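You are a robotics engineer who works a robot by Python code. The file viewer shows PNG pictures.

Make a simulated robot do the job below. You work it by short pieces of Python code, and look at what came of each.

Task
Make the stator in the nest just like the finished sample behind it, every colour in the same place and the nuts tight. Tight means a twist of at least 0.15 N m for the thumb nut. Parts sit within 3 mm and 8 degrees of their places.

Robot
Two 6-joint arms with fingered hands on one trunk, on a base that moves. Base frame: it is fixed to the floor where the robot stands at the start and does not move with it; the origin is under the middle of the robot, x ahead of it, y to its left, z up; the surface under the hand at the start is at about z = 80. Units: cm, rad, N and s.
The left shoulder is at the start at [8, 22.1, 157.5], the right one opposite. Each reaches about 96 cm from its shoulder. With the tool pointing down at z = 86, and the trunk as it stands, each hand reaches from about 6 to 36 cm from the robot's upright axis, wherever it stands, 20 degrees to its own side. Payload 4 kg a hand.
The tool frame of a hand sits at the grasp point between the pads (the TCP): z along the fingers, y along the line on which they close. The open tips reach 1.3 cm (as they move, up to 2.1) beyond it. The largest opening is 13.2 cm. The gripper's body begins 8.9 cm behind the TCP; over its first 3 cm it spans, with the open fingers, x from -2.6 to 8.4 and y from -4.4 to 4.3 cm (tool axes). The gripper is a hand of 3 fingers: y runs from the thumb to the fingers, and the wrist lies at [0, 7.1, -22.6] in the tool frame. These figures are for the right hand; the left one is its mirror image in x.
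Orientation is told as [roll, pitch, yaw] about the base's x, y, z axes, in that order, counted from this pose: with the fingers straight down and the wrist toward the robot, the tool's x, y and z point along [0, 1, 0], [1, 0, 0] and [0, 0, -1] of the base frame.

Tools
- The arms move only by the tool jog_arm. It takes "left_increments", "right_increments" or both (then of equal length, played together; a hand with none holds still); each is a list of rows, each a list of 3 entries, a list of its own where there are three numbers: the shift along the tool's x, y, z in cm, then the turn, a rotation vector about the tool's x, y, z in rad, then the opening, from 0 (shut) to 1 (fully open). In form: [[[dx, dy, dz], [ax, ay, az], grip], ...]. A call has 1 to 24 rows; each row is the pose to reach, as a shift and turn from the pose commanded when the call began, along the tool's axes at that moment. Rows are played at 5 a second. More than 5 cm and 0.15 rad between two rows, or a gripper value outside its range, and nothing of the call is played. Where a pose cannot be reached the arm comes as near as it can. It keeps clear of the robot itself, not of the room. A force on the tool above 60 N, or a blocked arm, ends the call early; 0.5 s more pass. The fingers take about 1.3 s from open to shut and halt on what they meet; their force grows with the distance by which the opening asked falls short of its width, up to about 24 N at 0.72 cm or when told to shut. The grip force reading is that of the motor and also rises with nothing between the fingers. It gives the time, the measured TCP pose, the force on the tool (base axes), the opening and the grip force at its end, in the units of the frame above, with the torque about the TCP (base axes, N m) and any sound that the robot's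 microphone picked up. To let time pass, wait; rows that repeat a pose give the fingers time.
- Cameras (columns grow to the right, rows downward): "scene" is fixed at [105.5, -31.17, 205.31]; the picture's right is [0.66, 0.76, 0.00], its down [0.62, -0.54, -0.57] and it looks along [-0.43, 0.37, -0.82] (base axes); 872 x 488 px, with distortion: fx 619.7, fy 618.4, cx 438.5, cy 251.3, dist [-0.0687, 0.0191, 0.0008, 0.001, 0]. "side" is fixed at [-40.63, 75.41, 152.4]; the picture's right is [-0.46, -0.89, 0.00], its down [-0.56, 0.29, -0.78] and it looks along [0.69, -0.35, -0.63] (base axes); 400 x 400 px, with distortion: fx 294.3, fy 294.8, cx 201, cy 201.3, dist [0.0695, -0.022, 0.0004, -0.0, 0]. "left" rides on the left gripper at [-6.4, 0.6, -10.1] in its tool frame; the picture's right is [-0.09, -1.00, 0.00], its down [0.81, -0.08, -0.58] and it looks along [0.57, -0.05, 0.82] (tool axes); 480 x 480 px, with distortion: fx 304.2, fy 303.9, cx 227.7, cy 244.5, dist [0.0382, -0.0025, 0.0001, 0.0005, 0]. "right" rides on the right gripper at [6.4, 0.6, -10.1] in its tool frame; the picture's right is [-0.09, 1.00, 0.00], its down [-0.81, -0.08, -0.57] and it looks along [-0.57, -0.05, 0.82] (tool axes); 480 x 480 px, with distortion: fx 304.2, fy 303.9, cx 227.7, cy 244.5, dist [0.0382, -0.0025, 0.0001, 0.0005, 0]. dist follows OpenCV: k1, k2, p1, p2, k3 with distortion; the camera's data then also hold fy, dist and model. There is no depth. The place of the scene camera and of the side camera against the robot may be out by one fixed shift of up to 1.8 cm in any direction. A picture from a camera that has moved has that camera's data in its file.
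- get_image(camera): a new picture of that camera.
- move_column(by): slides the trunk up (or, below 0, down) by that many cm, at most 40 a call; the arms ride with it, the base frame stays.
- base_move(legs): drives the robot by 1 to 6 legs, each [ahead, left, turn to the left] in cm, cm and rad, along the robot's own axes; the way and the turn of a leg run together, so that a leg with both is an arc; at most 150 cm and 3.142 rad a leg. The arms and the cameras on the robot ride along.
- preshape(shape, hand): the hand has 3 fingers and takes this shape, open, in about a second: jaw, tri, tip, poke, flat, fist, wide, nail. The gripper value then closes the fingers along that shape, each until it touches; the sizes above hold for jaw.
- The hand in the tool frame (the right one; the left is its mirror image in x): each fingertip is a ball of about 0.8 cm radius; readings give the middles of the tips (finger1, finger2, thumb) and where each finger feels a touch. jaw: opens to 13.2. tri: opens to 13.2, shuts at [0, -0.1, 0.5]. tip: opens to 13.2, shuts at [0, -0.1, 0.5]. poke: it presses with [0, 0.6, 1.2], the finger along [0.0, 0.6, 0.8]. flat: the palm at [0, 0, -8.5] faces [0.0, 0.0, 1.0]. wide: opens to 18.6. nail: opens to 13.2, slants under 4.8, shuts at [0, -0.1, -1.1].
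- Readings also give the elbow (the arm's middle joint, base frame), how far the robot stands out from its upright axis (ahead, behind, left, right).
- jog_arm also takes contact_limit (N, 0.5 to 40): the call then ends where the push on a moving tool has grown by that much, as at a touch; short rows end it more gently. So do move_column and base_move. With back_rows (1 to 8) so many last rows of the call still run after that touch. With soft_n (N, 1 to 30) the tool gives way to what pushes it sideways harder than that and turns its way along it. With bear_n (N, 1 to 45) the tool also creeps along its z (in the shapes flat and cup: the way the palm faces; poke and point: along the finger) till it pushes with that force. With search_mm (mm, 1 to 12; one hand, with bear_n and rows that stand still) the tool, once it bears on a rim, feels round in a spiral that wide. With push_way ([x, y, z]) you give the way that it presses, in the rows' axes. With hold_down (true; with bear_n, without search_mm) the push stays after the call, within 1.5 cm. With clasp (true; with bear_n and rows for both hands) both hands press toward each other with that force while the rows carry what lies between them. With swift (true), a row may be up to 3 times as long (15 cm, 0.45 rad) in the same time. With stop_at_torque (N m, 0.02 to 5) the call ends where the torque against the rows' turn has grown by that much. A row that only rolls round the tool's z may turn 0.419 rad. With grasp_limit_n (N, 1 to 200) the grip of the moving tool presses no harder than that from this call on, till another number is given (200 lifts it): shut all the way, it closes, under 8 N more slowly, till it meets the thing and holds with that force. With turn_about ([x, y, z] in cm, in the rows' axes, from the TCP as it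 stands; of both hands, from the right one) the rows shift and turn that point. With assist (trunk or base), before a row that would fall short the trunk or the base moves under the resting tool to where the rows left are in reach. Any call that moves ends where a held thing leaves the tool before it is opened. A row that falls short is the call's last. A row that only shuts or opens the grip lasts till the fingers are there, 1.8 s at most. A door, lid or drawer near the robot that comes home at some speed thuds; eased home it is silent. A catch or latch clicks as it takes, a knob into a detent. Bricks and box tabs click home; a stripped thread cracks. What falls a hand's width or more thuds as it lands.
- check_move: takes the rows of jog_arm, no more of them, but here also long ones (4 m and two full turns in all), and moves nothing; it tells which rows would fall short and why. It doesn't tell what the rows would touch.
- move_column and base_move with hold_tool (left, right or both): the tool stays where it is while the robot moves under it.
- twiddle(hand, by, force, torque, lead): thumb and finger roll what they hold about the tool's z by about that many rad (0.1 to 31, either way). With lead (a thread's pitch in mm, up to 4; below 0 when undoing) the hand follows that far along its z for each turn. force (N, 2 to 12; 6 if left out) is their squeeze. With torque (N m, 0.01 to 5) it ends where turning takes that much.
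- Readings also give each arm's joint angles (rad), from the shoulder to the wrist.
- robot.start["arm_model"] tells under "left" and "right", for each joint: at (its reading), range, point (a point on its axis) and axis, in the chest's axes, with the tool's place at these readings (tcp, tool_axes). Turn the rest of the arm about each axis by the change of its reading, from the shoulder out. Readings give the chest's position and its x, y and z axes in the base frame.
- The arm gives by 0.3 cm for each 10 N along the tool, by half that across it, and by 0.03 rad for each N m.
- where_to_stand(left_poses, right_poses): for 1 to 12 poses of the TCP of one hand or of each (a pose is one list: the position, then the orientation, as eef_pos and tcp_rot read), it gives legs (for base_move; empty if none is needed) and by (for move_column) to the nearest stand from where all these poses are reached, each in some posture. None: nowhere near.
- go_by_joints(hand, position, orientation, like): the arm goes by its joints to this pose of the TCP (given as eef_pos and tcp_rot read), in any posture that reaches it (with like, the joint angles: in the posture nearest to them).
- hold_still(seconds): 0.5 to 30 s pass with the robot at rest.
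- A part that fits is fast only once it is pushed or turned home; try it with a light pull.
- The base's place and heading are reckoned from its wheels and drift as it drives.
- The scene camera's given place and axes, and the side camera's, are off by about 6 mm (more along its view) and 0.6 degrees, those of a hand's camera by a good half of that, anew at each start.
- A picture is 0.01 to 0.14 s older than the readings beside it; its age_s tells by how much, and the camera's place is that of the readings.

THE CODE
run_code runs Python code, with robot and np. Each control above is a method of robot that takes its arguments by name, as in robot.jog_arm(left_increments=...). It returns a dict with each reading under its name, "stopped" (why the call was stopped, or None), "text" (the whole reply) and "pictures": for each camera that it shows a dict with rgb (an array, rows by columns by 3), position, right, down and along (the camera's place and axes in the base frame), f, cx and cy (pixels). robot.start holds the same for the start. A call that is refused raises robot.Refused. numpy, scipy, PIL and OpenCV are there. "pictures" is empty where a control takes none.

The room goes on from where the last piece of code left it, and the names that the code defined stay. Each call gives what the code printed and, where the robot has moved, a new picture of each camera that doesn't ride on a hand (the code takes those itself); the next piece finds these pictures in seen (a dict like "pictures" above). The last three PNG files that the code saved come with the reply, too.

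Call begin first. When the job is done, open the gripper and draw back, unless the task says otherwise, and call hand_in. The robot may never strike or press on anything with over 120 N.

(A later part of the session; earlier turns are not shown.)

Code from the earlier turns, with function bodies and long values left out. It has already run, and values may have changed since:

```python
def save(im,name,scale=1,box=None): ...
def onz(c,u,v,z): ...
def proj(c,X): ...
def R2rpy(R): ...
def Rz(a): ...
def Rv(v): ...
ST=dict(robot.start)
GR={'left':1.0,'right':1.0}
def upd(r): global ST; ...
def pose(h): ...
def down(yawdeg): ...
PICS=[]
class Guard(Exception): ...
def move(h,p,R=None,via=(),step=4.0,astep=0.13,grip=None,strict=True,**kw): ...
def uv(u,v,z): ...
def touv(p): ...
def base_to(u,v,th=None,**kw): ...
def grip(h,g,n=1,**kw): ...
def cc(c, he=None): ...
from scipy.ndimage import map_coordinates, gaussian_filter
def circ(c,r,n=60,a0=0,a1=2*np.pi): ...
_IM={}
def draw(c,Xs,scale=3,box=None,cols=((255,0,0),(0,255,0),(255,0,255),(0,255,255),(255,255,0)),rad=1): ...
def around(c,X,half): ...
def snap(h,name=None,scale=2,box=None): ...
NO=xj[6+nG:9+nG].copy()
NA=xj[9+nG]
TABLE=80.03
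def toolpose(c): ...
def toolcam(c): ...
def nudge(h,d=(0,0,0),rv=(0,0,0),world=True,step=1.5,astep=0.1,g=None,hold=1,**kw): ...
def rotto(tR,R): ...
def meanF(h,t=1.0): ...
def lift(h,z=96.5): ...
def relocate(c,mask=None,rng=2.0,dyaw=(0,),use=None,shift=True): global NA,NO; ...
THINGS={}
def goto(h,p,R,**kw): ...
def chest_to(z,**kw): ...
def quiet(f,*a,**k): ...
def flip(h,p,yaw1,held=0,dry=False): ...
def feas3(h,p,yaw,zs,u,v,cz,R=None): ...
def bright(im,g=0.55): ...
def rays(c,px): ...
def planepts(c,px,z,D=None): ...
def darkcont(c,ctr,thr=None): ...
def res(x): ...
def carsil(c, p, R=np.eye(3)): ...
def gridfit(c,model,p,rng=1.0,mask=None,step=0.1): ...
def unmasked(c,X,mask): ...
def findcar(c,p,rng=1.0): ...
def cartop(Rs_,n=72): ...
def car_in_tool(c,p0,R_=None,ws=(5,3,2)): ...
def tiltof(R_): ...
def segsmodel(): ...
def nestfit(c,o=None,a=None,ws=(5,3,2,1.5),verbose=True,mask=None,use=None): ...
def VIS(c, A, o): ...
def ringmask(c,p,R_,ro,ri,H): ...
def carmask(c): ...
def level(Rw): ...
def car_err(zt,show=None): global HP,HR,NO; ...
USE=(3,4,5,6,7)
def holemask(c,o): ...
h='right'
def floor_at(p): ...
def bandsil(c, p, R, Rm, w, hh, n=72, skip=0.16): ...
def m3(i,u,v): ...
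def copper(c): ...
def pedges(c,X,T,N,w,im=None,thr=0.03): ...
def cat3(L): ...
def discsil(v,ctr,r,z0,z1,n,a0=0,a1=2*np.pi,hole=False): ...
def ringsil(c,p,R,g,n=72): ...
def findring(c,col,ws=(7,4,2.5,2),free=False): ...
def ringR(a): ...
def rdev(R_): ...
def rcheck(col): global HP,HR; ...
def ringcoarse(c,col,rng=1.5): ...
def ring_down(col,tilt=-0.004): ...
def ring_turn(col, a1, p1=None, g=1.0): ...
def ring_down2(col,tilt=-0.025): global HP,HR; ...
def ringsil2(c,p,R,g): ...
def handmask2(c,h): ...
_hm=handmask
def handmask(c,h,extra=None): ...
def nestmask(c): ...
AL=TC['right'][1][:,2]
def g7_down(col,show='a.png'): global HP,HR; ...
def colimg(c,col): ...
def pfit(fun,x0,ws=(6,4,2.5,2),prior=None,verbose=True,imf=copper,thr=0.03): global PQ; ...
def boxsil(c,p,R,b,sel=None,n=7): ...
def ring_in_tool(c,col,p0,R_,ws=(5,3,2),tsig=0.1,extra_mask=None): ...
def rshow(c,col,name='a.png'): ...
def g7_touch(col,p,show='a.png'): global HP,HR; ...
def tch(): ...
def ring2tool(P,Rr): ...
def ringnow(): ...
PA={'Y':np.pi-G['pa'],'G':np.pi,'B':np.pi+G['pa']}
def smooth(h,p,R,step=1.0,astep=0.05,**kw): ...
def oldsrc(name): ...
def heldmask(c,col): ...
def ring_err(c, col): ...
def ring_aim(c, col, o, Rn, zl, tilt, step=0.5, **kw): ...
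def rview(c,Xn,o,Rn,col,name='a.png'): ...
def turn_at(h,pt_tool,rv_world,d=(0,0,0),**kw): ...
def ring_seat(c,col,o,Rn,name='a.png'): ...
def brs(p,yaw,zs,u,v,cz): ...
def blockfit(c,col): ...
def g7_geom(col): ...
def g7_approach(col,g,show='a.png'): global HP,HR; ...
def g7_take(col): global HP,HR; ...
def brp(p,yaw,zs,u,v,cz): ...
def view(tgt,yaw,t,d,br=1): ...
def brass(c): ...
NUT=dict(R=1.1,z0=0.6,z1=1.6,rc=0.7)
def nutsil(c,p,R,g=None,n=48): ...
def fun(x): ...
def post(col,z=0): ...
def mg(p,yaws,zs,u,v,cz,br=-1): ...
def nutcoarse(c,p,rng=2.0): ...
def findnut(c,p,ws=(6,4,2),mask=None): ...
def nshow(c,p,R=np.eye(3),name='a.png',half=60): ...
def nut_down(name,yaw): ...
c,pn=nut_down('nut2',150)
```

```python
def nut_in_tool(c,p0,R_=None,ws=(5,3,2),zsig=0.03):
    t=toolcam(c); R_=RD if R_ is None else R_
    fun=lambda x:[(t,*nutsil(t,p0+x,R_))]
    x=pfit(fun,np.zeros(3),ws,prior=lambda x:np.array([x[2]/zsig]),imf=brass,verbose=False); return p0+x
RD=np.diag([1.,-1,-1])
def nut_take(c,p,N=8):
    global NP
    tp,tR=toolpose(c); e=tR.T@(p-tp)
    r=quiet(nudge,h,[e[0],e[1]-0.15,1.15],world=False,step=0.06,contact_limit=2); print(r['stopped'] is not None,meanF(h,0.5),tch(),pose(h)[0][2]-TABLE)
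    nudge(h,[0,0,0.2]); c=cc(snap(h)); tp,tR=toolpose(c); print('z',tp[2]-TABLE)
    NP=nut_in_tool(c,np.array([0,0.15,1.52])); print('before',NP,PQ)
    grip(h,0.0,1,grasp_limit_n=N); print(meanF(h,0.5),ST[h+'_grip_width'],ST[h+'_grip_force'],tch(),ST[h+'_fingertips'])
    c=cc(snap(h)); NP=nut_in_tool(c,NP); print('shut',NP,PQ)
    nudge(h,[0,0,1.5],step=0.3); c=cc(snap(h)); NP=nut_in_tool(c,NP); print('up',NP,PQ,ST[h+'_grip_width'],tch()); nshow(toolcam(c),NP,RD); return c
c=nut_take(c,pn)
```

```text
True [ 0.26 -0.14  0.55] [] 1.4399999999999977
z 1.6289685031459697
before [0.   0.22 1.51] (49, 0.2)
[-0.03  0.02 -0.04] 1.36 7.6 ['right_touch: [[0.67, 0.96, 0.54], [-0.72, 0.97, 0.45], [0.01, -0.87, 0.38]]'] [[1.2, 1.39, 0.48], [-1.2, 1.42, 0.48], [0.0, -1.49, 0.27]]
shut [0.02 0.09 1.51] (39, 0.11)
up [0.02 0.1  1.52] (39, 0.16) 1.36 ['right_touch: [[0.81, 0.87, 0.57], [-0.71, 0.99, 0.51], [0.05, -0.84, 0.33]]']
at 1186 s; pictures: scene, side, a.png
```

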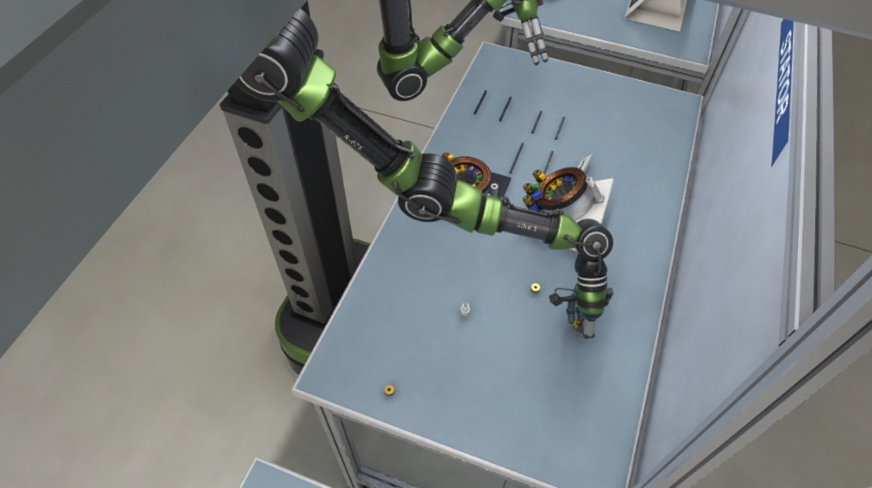

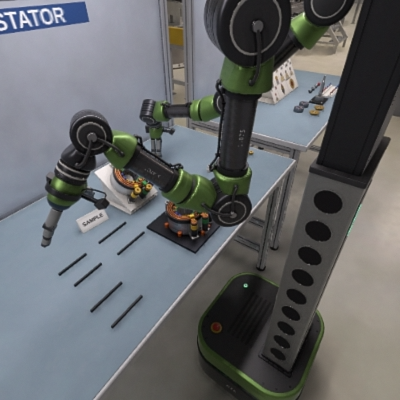

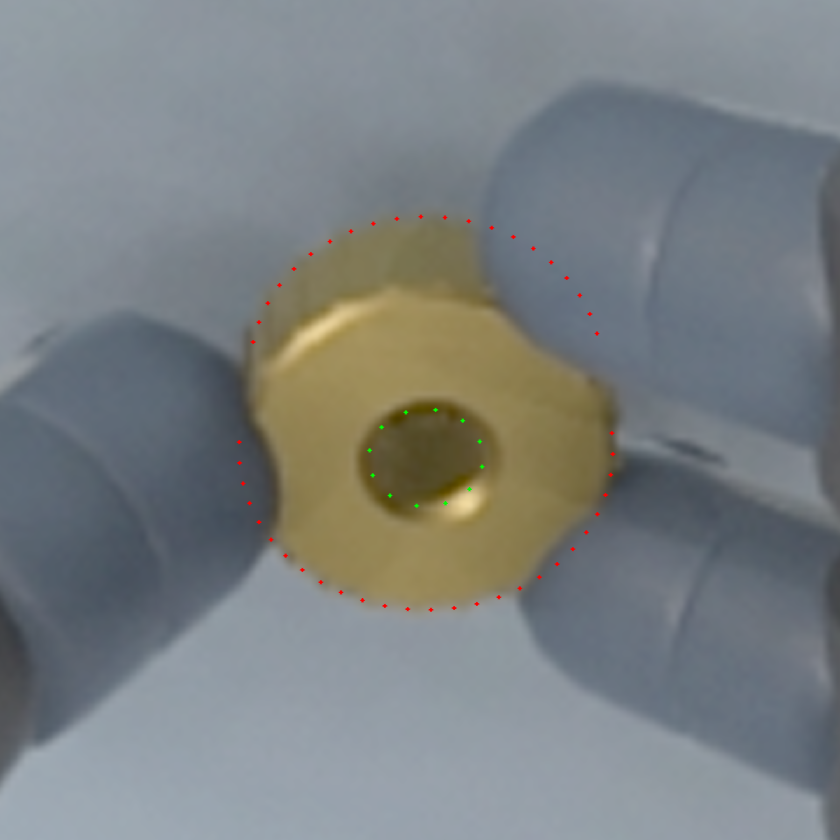

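```python
lift(h,89); goto(h,uv(68,-8,91),down(160),br=-1,held=1.6)
chest_to(157.5); base_to(-6,42)
DEL={'B':10,'G':10,'Y':22}
def postR(col,d=None): return down(np.degrees(NA+PA[col])-90+(DEL[col] if d is None else d))
R=postR('B'); goto(h,post('B',6.0)-R@NP,R,br=-1,held=1.6)
c=cc(snap(h)); NP=nut_in_tool(c,NP); print(NP,PQ,ST[h+'_grip_width']); save(bright(c['rgb']),'a.png',2)
```

```text
chest z 157.26 None
base uv [-6.63 41.73] hd 28.2 None
[-0.1  -0.01  1.51] (30, 0.48) 1.43
at 1195 s; pictures: scene, side, a.png
```

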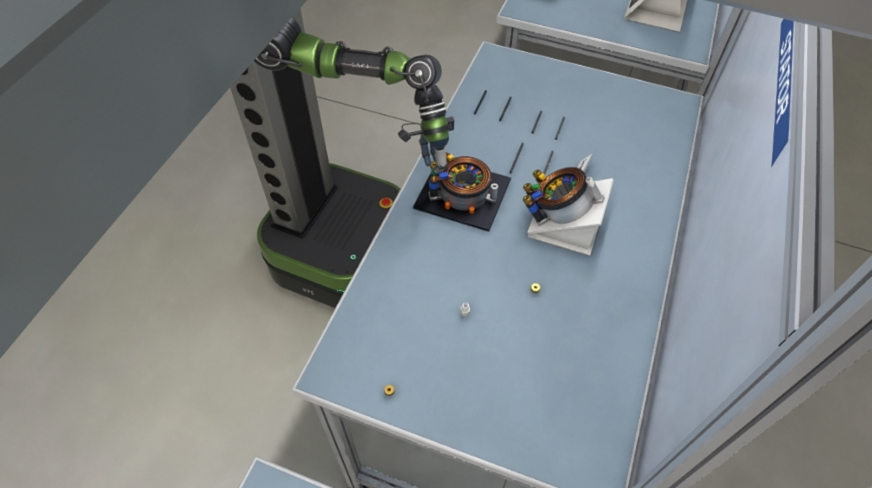

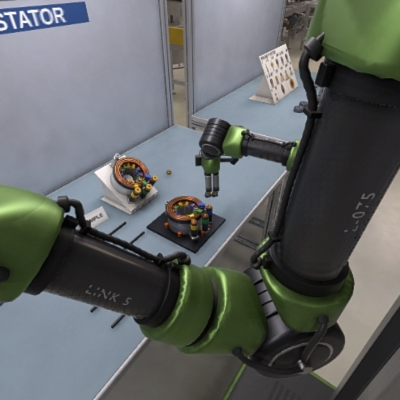

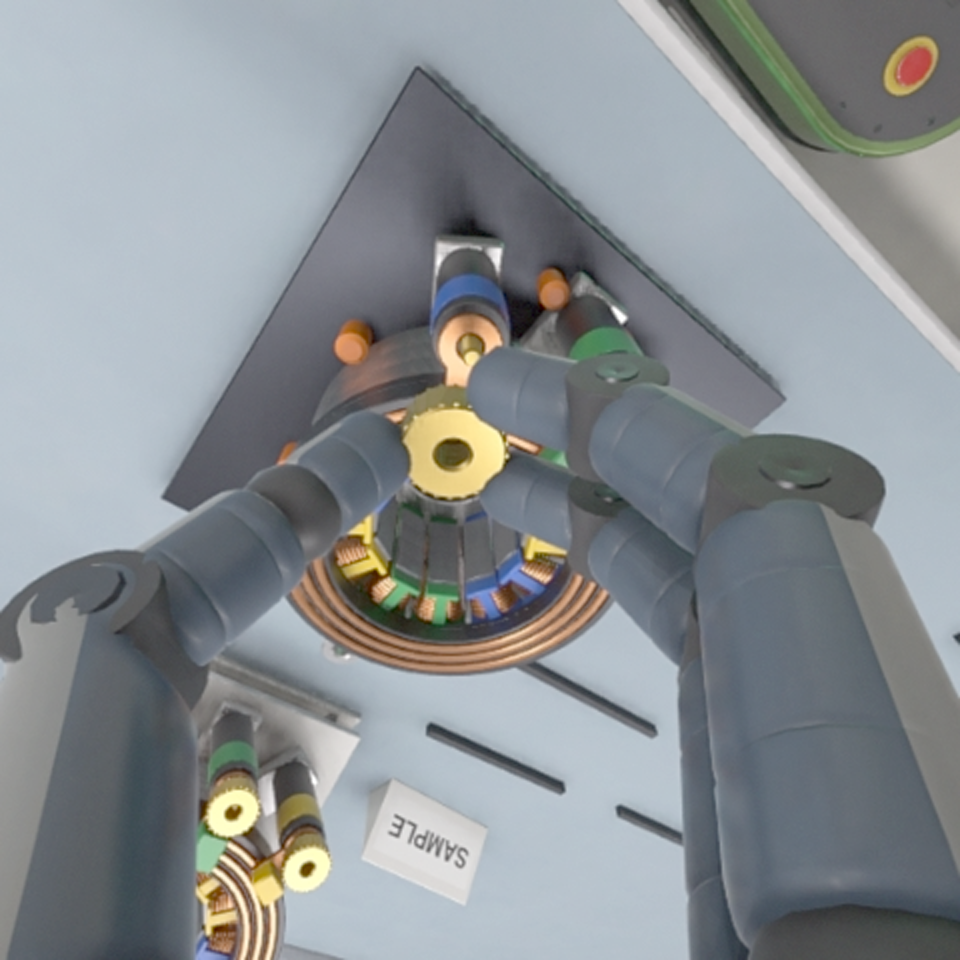

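```python
def lum(c):
    k=('lum',c['id'])
    if k not in _IM: _IM[k]=np.log(smooth(c).sum(0)+30)*0.3
    return _IM[k]
def nut_hole(c,p0,ws=(4,2.5,2)):
    t=toolcam(c)
    def fun(x):
        X,T=circ([0,0,NUT['z1']],x[2],32); N=-(X-[0,0,NUT['z1']])/x[2]
        return [(t,X@RD.T+p0+[x[0],x[1],0],T@RD.T,N@RD.T)]
    x=pfit(fun,[0,0,0.4],ws,imf=lum,verbose=False,thr=0.02); print('hole',p0+[x[0],x[1],0],'r %.2f'%x[2],PQ); return p0+[x[0],x[1],0]
NP=np.array([0.02,0.1,1.52])
nut_hole(cc(PICS[-2]),NP); NP=nut_hole(c,NP); cb0=c
def nutmask(c): return _hm(c,h,nutsil(toolcam(c),NP,RD)[0])
move(h,post('B',7.5)-R@NP-R@[9,0,0],R); c=cc(snap(h))
Xn=relocate(c,nutmask(c),rng=2.0,dyaw=(-0.02,0,0.02),use=USE)
d=dict(c); d['rgb']=bright(c['rgb']); save(draw(d,[Xn,np.vstack([circ(post(k,2.35),0.28,10)[0] for k in 'YGB'])],3,(70,0,390,280),rad=.8),'a.png')
nshow(toolcam(cb0),NP,RD,'b.png')
```

```text
hole [-0.01  0.12  1.52] r 0.40 (32, 0.14)
hole [-0.04  0.04  1.52] r 0.39 (32, 0.07)
fit n=209 inl=0.53 med=0.66
nest moved [-1.14 -2.05 -0.21] yaw -0.67
at 1196 s; pictures: scene, side, a.png, b.png
```

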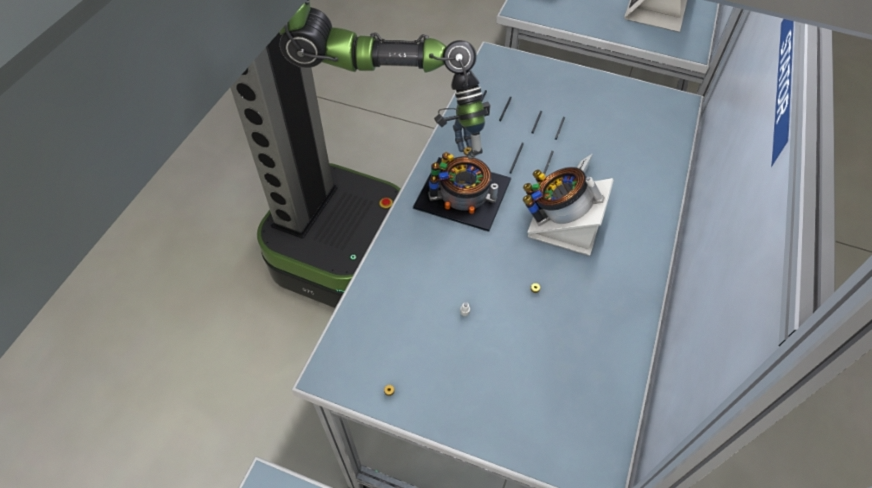

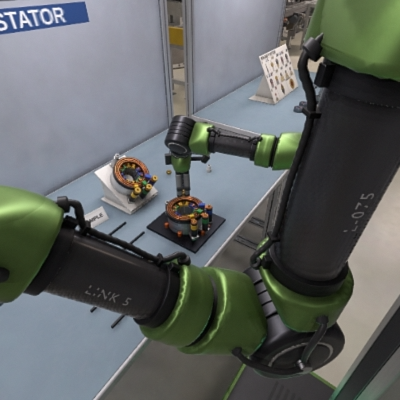

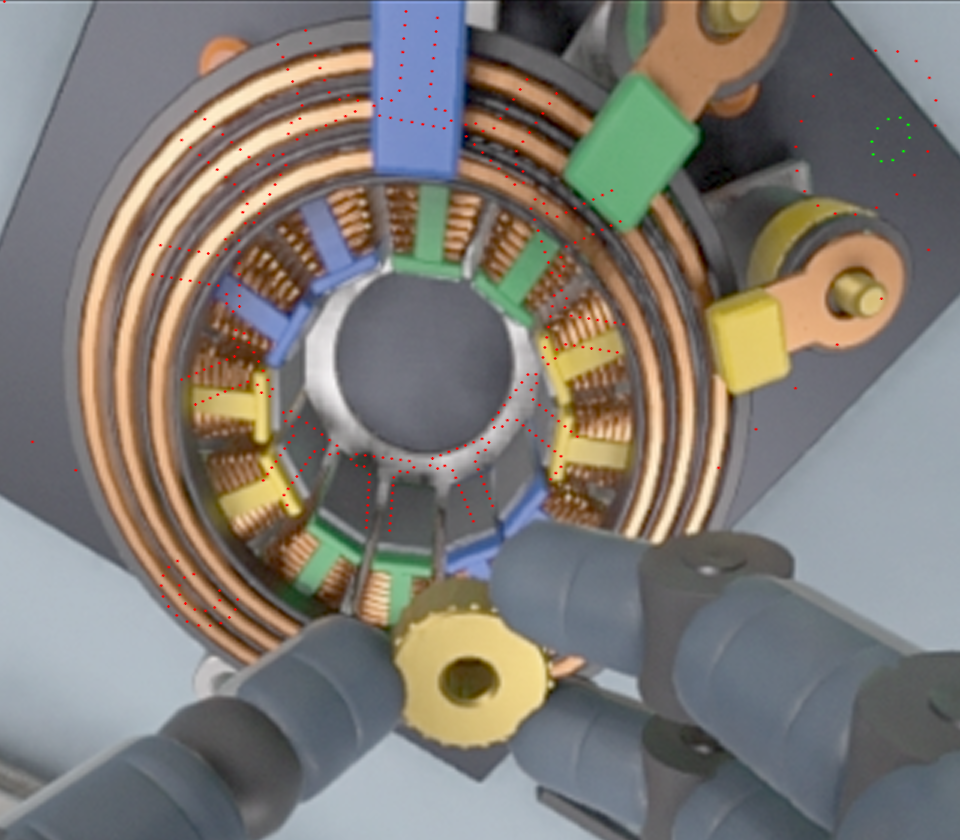

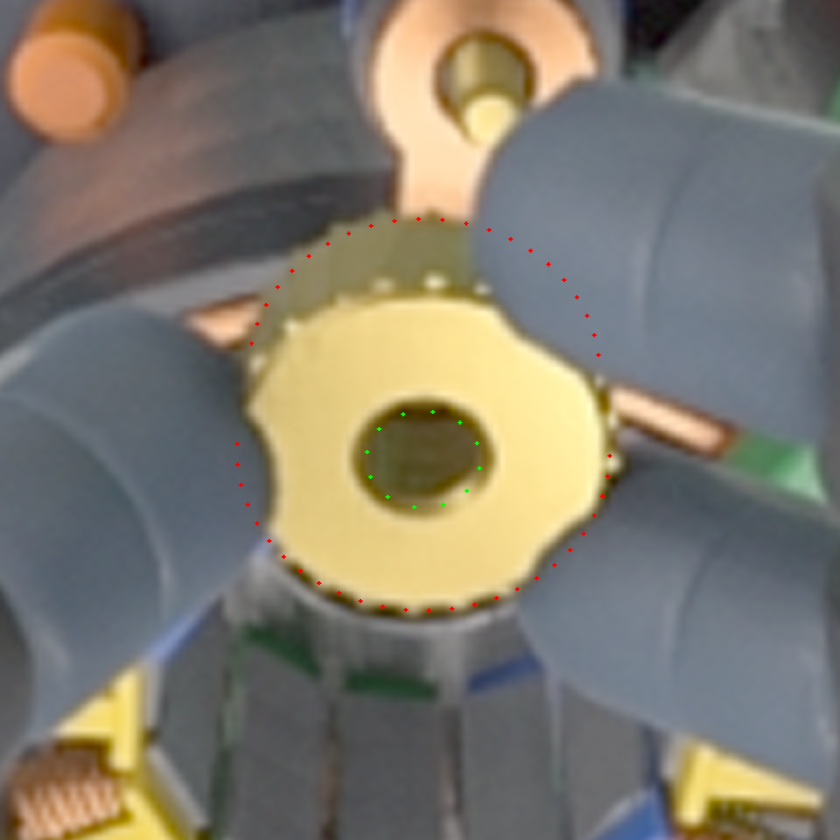

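```python
def setnest(o,a):
    global NO,NA
    for s in THINGS.values():
        z=s['p'][2]; s['p']=o+Rz(a-NA)@(s['p']-NO); s['p'][2]=z
    NO,NA=np.array(o),a
setnest(NO+[1.14,2.05,0.21],NA+np.radians(0.67)); print(NO,np.degrees(NA))
y=onz(c,359.3,99.7,NO[2]+2.35); print(y-post('Y',2.35))
def refit(c,mask,o0=None):
    o,Rn,Xn=nestfit(c,NO if o0 is None else o0,NA,mask=mask); a=np.arctan2(Rn[1,0],Rn[0,0])
    o,Rn,Xn=nestfit(c,o,a,mask=mask); a=np.arctan2(Rn[1,0],Rn[0,0]); print('moved',o-NO,np.degrees(a-NA)); return o,a,Xn
o,a,Xn=refit(c,nutmask(c),NO+y-post('Y',2.35)); setnest(o,a)
save(draw(d,[Xn,np.vstack([circ(post(k,2.35),0.28,10)[0] for k in 'YGB'])],3,(70,0,390,280),rad=.8),'a.png'); print({k:np.round(touv(v['p']),1) for k,v in THINGS.items()})
```

```text
[30.94 46.15 86.68] 30.008592885146616
[-0.48  0.15  0.  ]
fit n=312 inl=0.85 med=0.24
fit n=305 inl=0.86 med=0.23
moved [-0.47  0.23  0.01] 0.5037618314077307
{'nut1': array([74.8,  5.8, 80. ]), 'nut2': array([86.5, -0.7, 80. ]), 'nut3': array([ 53.8, -30.9,  81. ]), 'plug': array([62.1, -6.4, 80. ]), 'ringY': array([41.3,  7. , 80.3])}
at 1196 s; pictures: a.png
```

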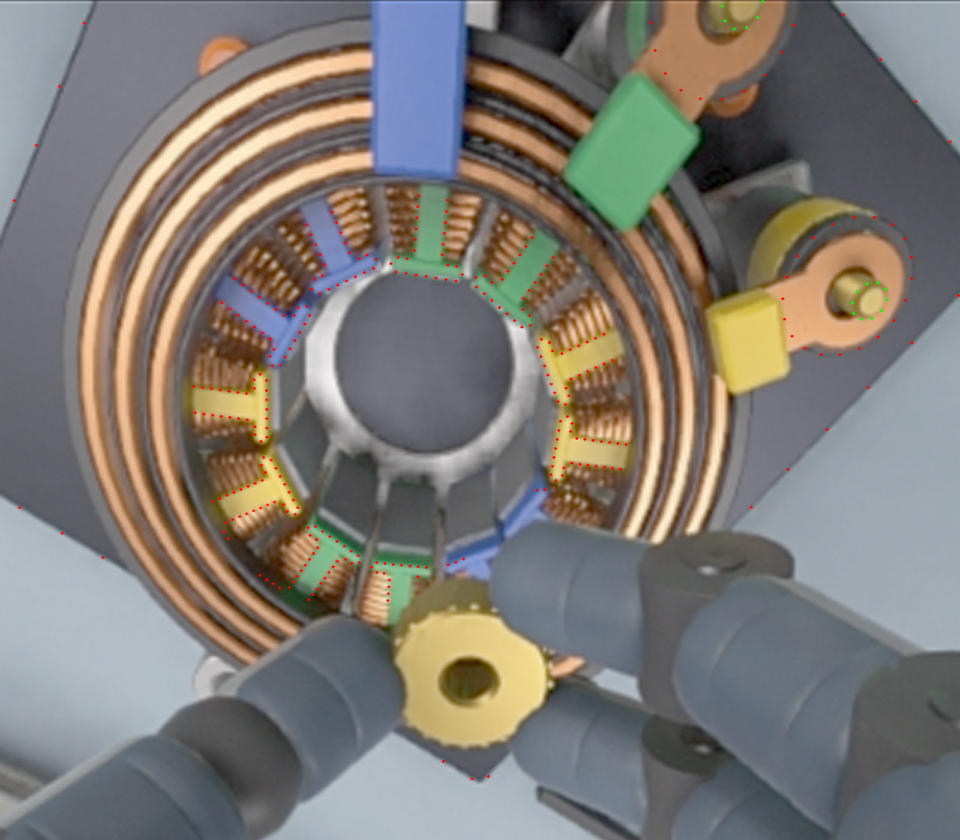

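```python
def studview(c,S,name='a.png',half=55,sc=8):
    # S: foot of the stud's axis at rim height
    tp,tR=toolpose(c); P=tp+tR@NP; d=dict(c); d['rgb']=bright(c['rgb']); v=np.array(c['position'])-S
    Xs=[circ(S+[0,0,2.35],0.2,10)[0],circ(S+[0,0,1.43],0.28,12)[0],discsil(v,[0,0],0.92,1.22,1.43,36)[0]+S,np.vstack([circ(S+[0,0,z],1.1,36)[0] for z in (1.2,-0.6)]),circ([0,0,NUT['z1']],0.4,16)[0]@(tR@RD).T+P]
    save(draw(d,Xs,sc,around(c,S+[0,0,2.2],half),rad=1.3),name); print('nut bottom - stud',P-S,'in tool axes',tR.T@(P-S))
R=postR('B'); S=post('B')
move(h,S+[0,0,5.6]-R@NP,R); upd(robot.hold_still(seconds=0.5)); c=cc(snap(h)); NP=nut_hole(c,NP); studview(c,S)
```

```text
hole [-0.03  0.07  1.52] r 0.39 (32, 0.13)
nut bottom - stud [-0.15 -0.17  5.72] in tool axes [ 0.23  0.06 -5.72]
at 1198 s; pictures: scene, side, a.png
```

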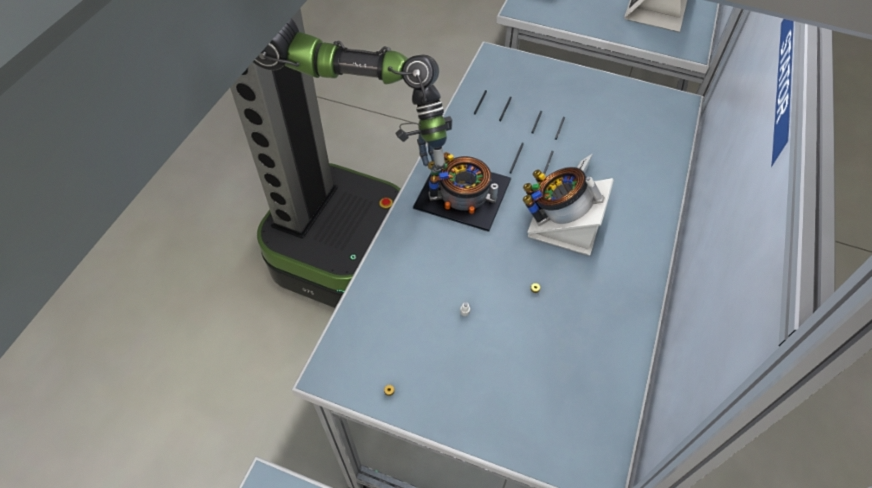

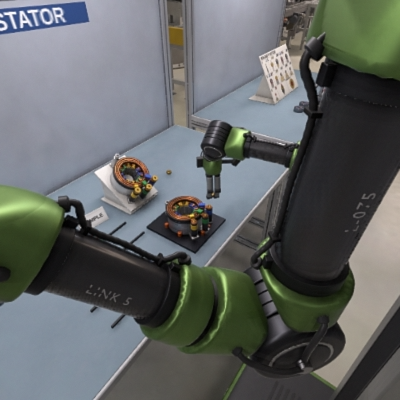

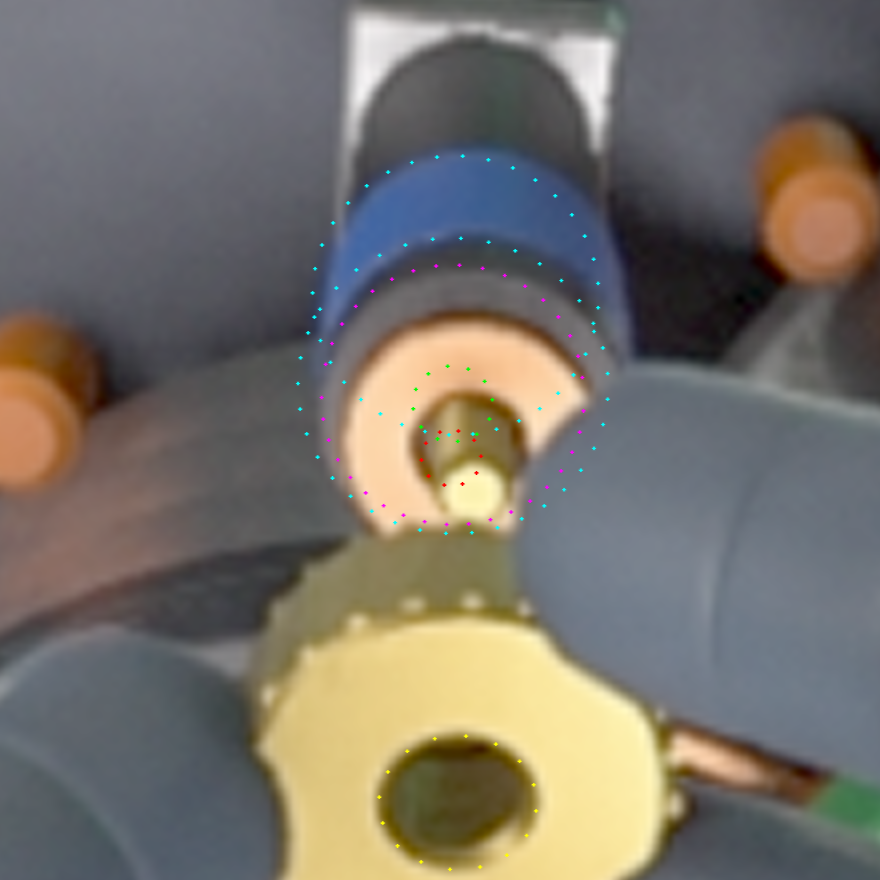

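```python
def boxpx(c,S,x,y,half=55,sc=8):
    b=around(c,S+[0,0,2.2],half); return b[0]-.5+(x+.5)/sc,b[1]-.5+(y+.5)/sc
px=boxpx(c,S,474,492); S1=onz(c,*px,NO[2]+2.35)-[0,0,2.35]; print(px,S1-S)
o,a,Xn=refit(c,nutmask(c),NO+S1-S)
S2=o+Rz(a+PA['B'])@[8.31,0,0]; print(S2-S1)
studview(c,S2)
d=dict(c); d['rgb']=bright(c['rgb']); save(draw(d,[Xn],2,rad=.8),'b.png')
```

```text
(228.8125, 188.0625) [-0.05  0.29  0.  ]
fit n=247 inl=0.85 med=0.21
fit n=245 inl=0.87 med=0.20
moved [-0.09  0.2   0.12] 0.008787737981583188
[-0.04 -0.09  0.12]
nut bottom - stud [-0.06 -0.37  5.6 ] in tool axes [ 0.39 -0.08 -5.59]
at 1198 s; pictures: a.png, b.png
```

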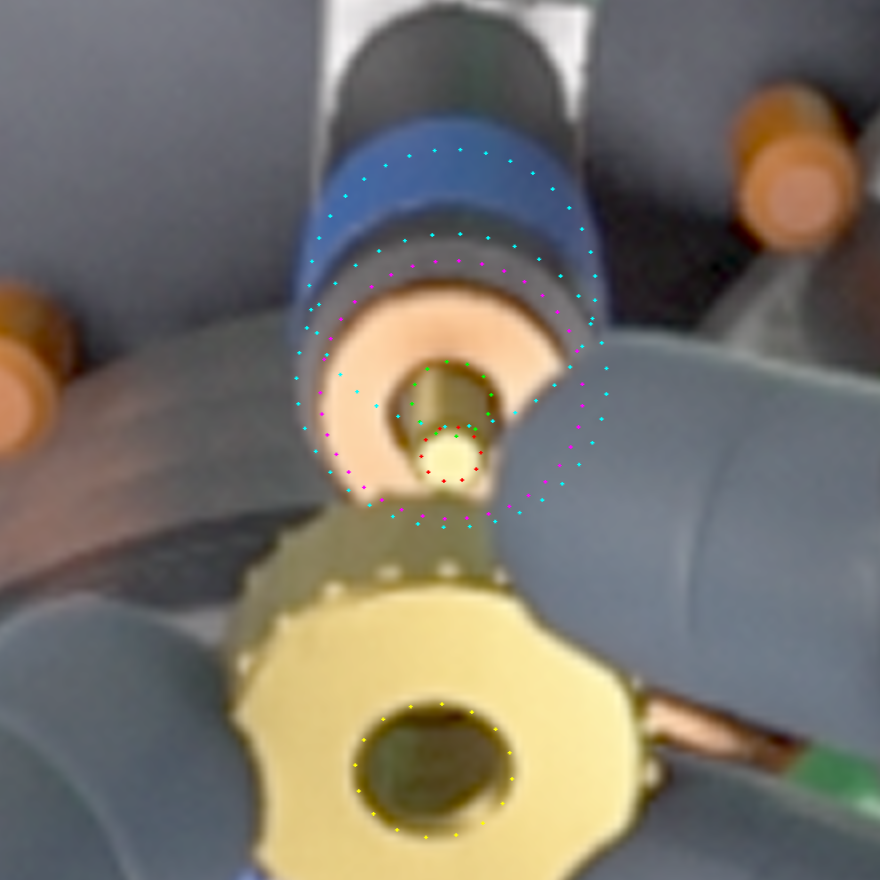

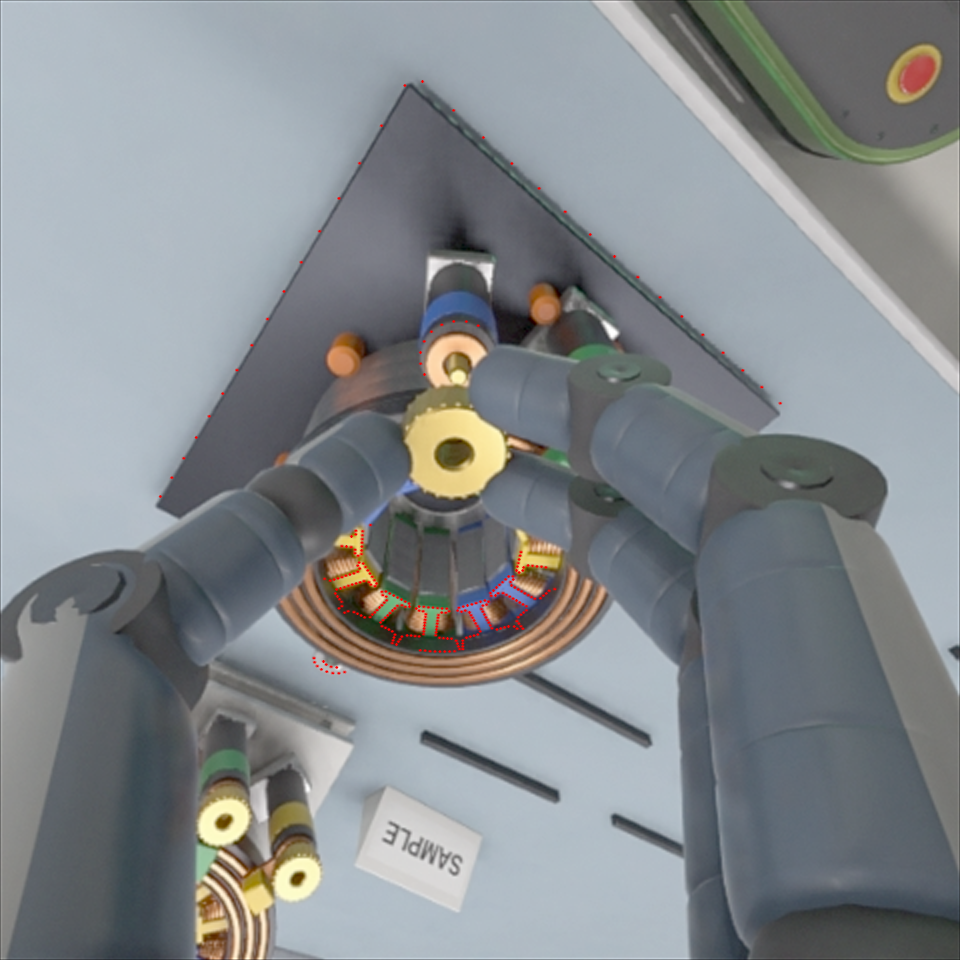

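```python
def nut_err(c,col,show=None):
    global NP
    NP=quiet(nut_hole,c,NP); o,a,Xn=quiet(refit,c,nutmask(c),OF); S=o+Rz(a+PA[col])@[8.31,0,0]; tp,tR=toolpose(c); P=tp+tR@(NP-0.22*AL)
    e=P-S; print('NP',NP,'nest',o-NO,'nut-stud (tool axes)',tR.T@e*[1,1,-1])
    if show: studview(c,S,show)
    return e,S
OF=o.copy()
e,S=nut_err(c,'B')
nudge(h,-e+[0,0,3.6],step=0.6,contact_limit=3); c=cc(snap(h)); e,S=nut_err(c,'B')
nudge(h,-e+[0,0,2.8],step=0.3,contact_limit=3); c=cc(snap(h)); e,S=nut_err(c,'B','a.png')
```

```text
NP [-0.03  0.07  1.52] nest [-0.09  0.2   0.12] nut-stud (tool axes) [ 0.52 -0.07  5.78]
NP [-0.03  0.08  1.52] nest [-0.02  0.28  0.11] nut-stud (tool axes) [-0.31 -0.02  3.59]
NP [-0.03  0.08  1.52] nest [-0.05  0.19  0.05] nut-stud (tool axes) [-0.01 -0.08  2.66]
nut bottom - stud [0.12 0.11 2.48] in tool axes [-0.13 -0.1  -2.48]
at 1201 s; pictures: scene, side, a.png
```

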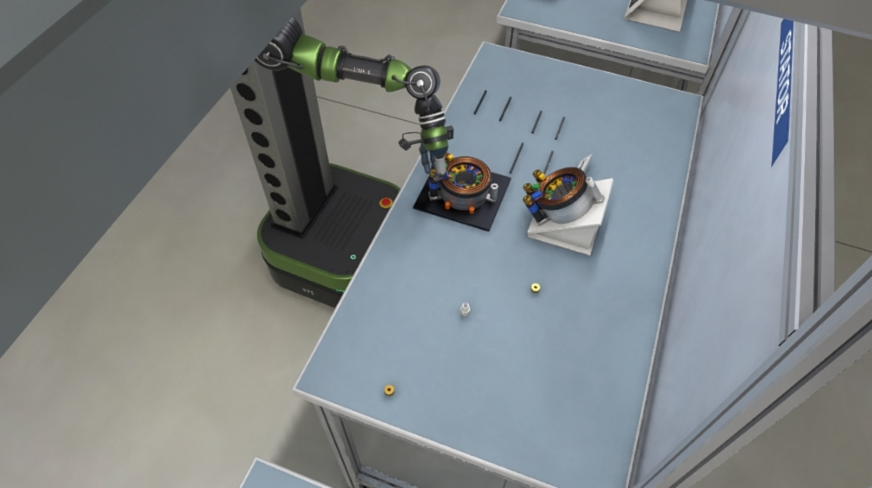

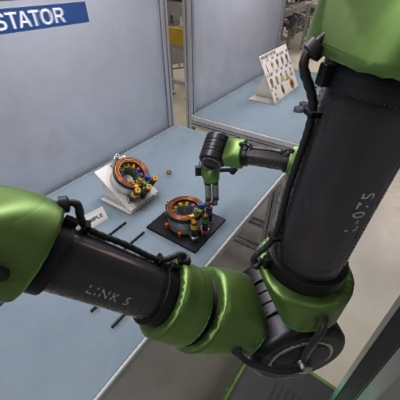

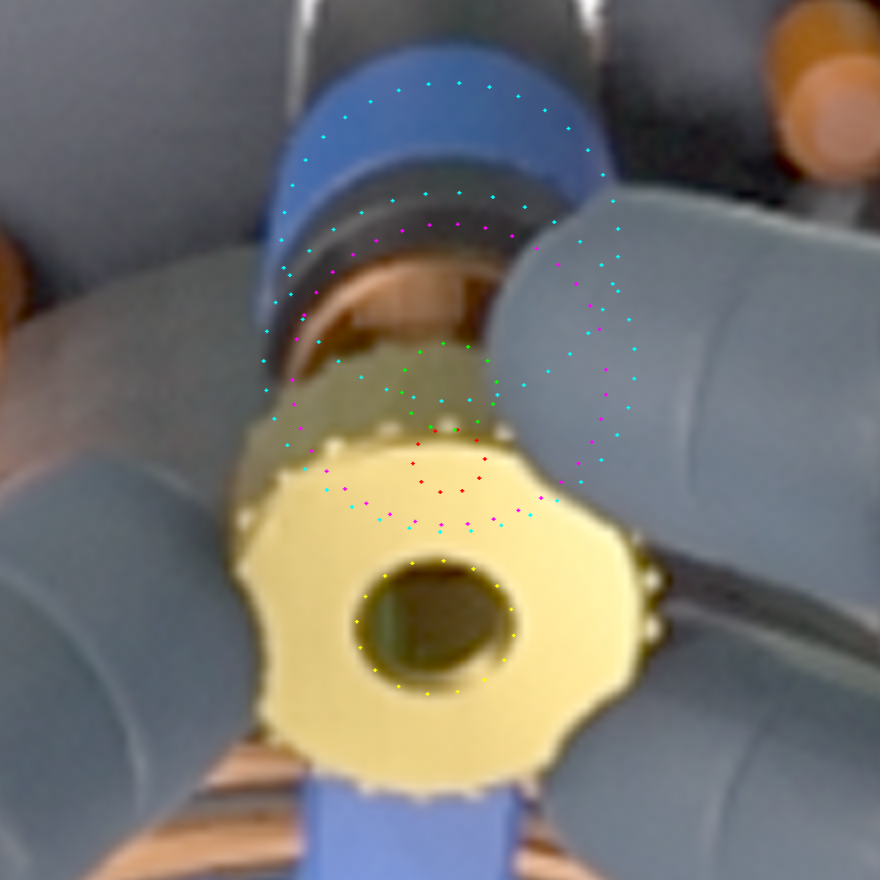

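```python
def toolF(t=0.8): return pose(h)[1].T@meanF(h,t)
r=nudge(h,[0,0.06,0.9],world=False,step=0.04,contact_limit=2); print(toolF(),tch())
c=cc(snap(h)); e,S=nut_err(c,'B','a.png')
```

```text
STOP: stopped in row 18 (right hand): the force on the tool changed by as much as was asked; the commanded pose now lies on the row's line, as far along as the tool got
[-0.89  0.23  1.29] ['right_touch: [[0.79, 0.85, 0.51], [-0.63, 0.99, 0.52], [-0.06, -0.87, 0.38]]']
NP [-0.02  0.08  1.52] nest [0.1  0.28 0.09] nut-stud (tool axes) [ 0.01 -0.02  2.01]
nut bottom - stud [0.06 0.11 1.83] in tool axes [-0.11 -0.04 -1.83]
at 1206 s; pictures: scene, side, a.png
```

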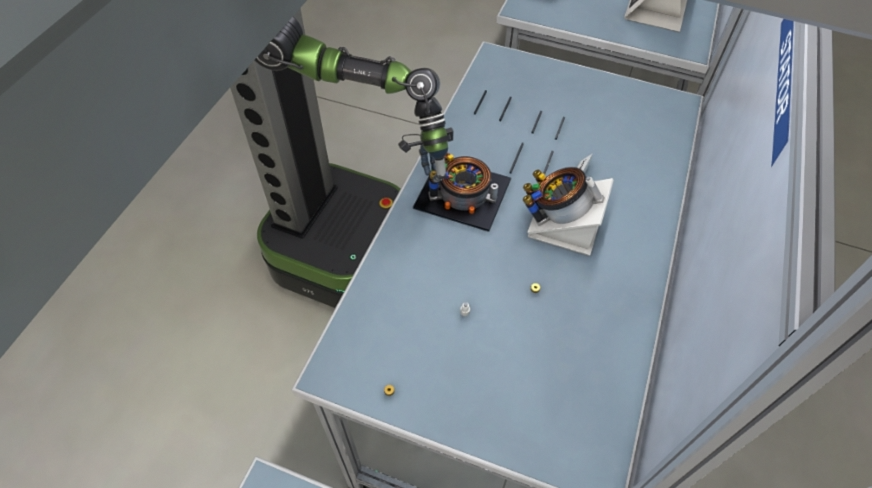

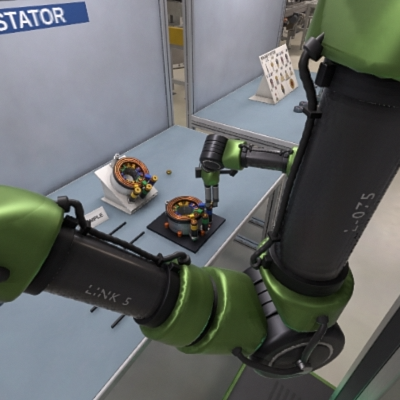

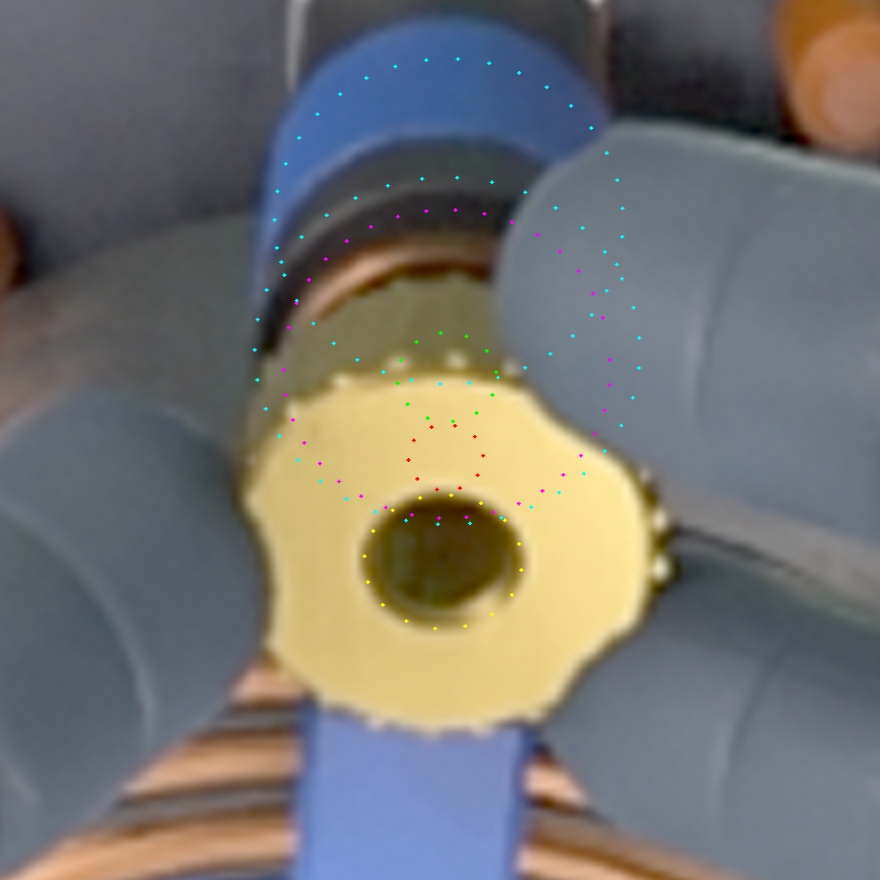

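```python
cA=c
r=upd(robot.twiddle(hand=h,by=3.14,force=6,torque=0.1,lead=1.0)); print(r['text'])
c=cc(snap(h)); e,S=nut_err(c,'B','a.png')
```

```text
t: 1220.8
left_eef_pos: [-15.79, 93.92, 118.79]
left_tcp_rot: [0.449, -0.178, -0.814]
left_wrist_force: [0.4, 0.6, 0.7]
left_mean force: [-0.2, -0.16, -0.02]
left_moment: [0.01, -0.03, 0.02]
left_grip_width: 13.15
left_grip_force: 0.0
left_shape: tip
left_fingertips: [[-1.22, 7.4, 0.67], [1.22, 7.33, 0.66], [0.03, -7.53, 0.46]]
left_joint angles: [0.805, -0.075, 0.0, 2.4, -0.274, -1.716, -2.033]
left_elbow: [-28.41, 57.99, 119.66]
right_eef_pos: [26.61, 38.97, 90.15]
right_tcp_rot: [0.004, -0.002, 2.282]
right_wrist_force: [-0.6, -0.3, 1.0]
right_mean force: [-0.65, -0.65, 0.49]
right_moment: [0.01, -0.03, -0.03]
right_grip_width: 2.36
right_grip_force: 0.1
right_shape: tip
right_fingertips: [[1.21, 1.87, 0.5], [-1.26, 1.87, 0.38], [-0.04, -2.07, 0.34]]
right_joint angles: [-0.229, 0.061, 0.0, 1.41, -0.698, -1.501, -1.501]
right_elbow: [-3.4, 22.06, 119.76]
trunk travel left (down, up): [-82.5, 1.5]
robot x, y, heading: [-25.5, 33.69, 0.493]
stands out: [52.7, 29.0, 57.0, 30.6]
chest position: [-25.11, 34.04, 157.3]
chest axes: [[0.8825, 0.4704, -0.0016], [-0.4704, 0.8825, -0.0006], [0.0011, 0.0013, 1.0]]
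fingers rolled: 1.204
strokes: 2
stopped: the twist at the wrist rose to the torque asked for
NP [-0.05 -0.04  1.52] nest [ 0.09  0.19 -0.02] nut-stud (tool axes) [ 0.05 -0.    2.05]
nut bottom - stud [0.07 0.04 1.87] in tool axes [-0.07 -0.01 -1.87]
at 1221 s; pictures: scene, side, a.png
```

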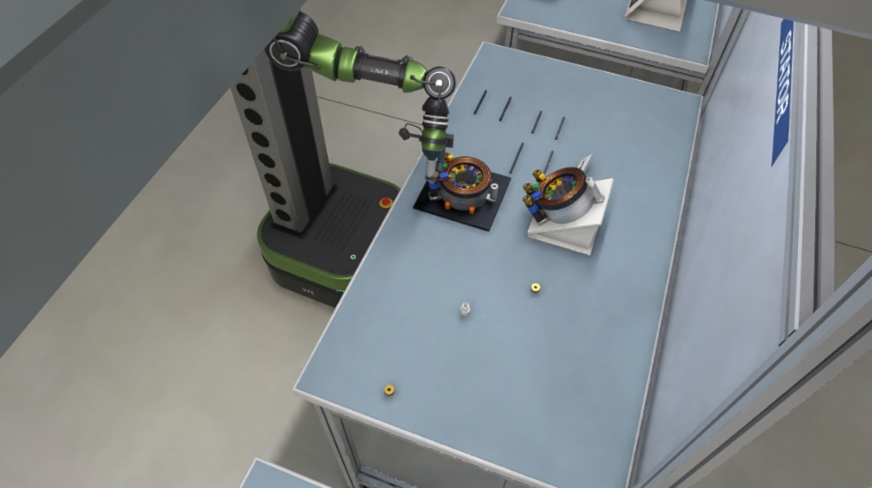

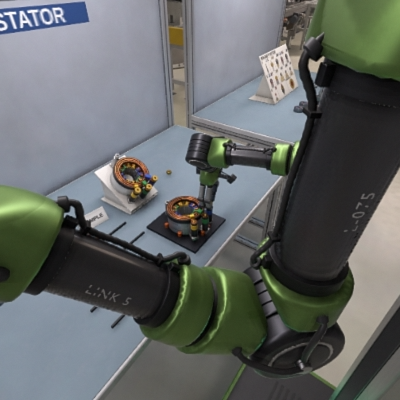

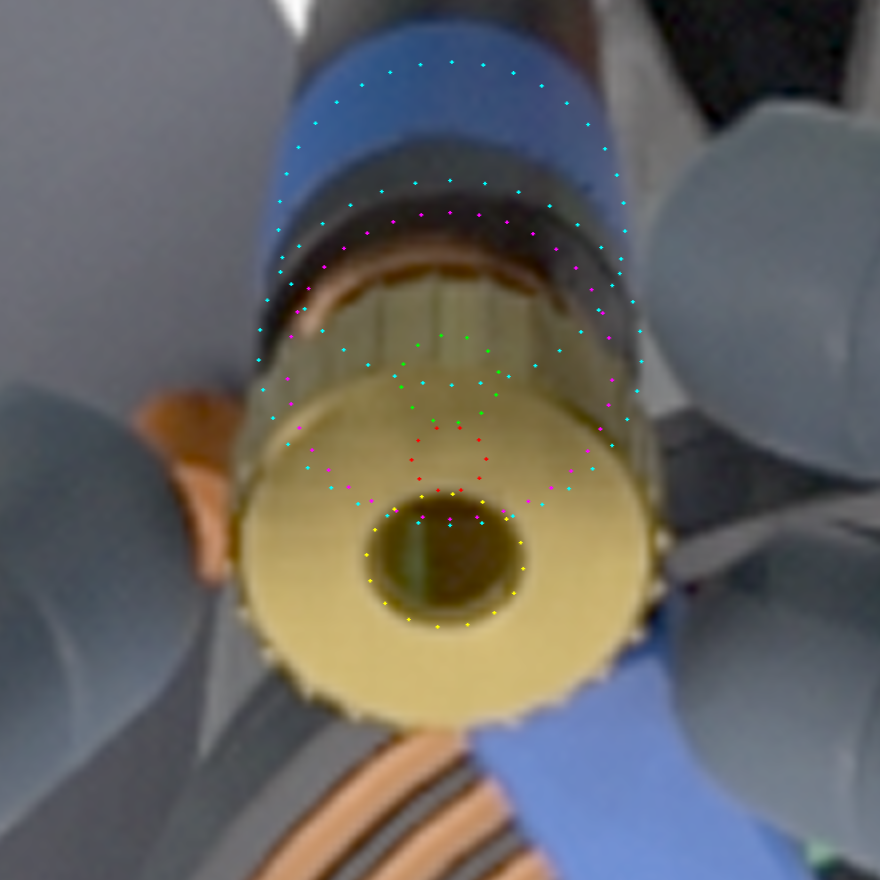

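```python
GR[h]=ST[h+'_grip_width']/13.2
def yawnow(): return np.degrees(R2rpy(pose(h)[1])[2])
def spin(dyaw,pt=(0,0.08,0),**kw):
    # turn about the vertical through the nut's axis
    p,R=pose(h); n=int(max(1,np.ceil(abs(np.radians(dyaw))/kw.pop('astep',0.14)))); pt=np.array(pt,float); rows=[]
    dz=kw.pop('dz',0)
    for i in list(range(1,n+1))+[n]*kw.pop('hold',0):
        rv=np.array([0,0,-np.radians(dyaw)*i/n]); rows.append([(pt-Rv(rv)@pt+[0,0,dz*i/n]).tolist(),rv.tolist(),float(GR[h])])
    return upd(robot.jog_arm(**{h+'_increments':rows},**kw))
def pyaw(col): return np.degrees(NA+PA[col])-90
grip(h,0.21,1); spin(pyaw('B')+18-yawnow(),pt=NP*[1,1,0],hold=1); print(yawnow()-pyaw('B'),toolF(),tch())
c=cc(snap(h)); e,S=nut_err(c,'B')
nudge(h,[NP[0]+0.03,NP[1]-0.08,0.1],world=False); c=cc(snap(h)); e,S=nut_err(c,'B')
t0=ST['t']; r=upd(robot.twiddle(hand=h,by=2.0,force=6,lead=1.0)); print(r['text'].split('chest axes')[1].split('\n',1)[1],ST['t']-t0,yawnow()-pyaw('B'),ST[h+'_grip_width'],tch())
GR[h]=ST[h+'_grip_width']/13.2
c=cc(snap(h)); e,S=nut_err(c,'B','a.png')
```

```text
17.90849687871102 [ 0.14 -0.1   0.22] []
NP [-0.14  0.02  1.52] nest [0.07 0.11 0.14] nut-stud (tool axes) [0.02 0.01 2.01]
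NP [-0.1   0.06  1.52] nest [-0.02  0.13  0.15] nut-stud (tool axes) [-0.02  0.01  1.96]
fingers rolled: 2.007
strokes: 3 26.0 -27.985422511267927 1.65 ['right_touch: [[0.75, 0.54, 0.51], [-1.41, 1.22, 1.05], [-0.03, -1.2, 0.43]]']
NP [-0.02 -0.2   1.52] nest [0.02 0.29 0.07] nut-stud (tool axes) [0.19 0.04 2.16]
nut bottom - stud [-0.04 -0.02  1.98] in tool axes [ 0.06  0.03 -1.98]
at 1251 s; pictures: scene, side, a.png
```

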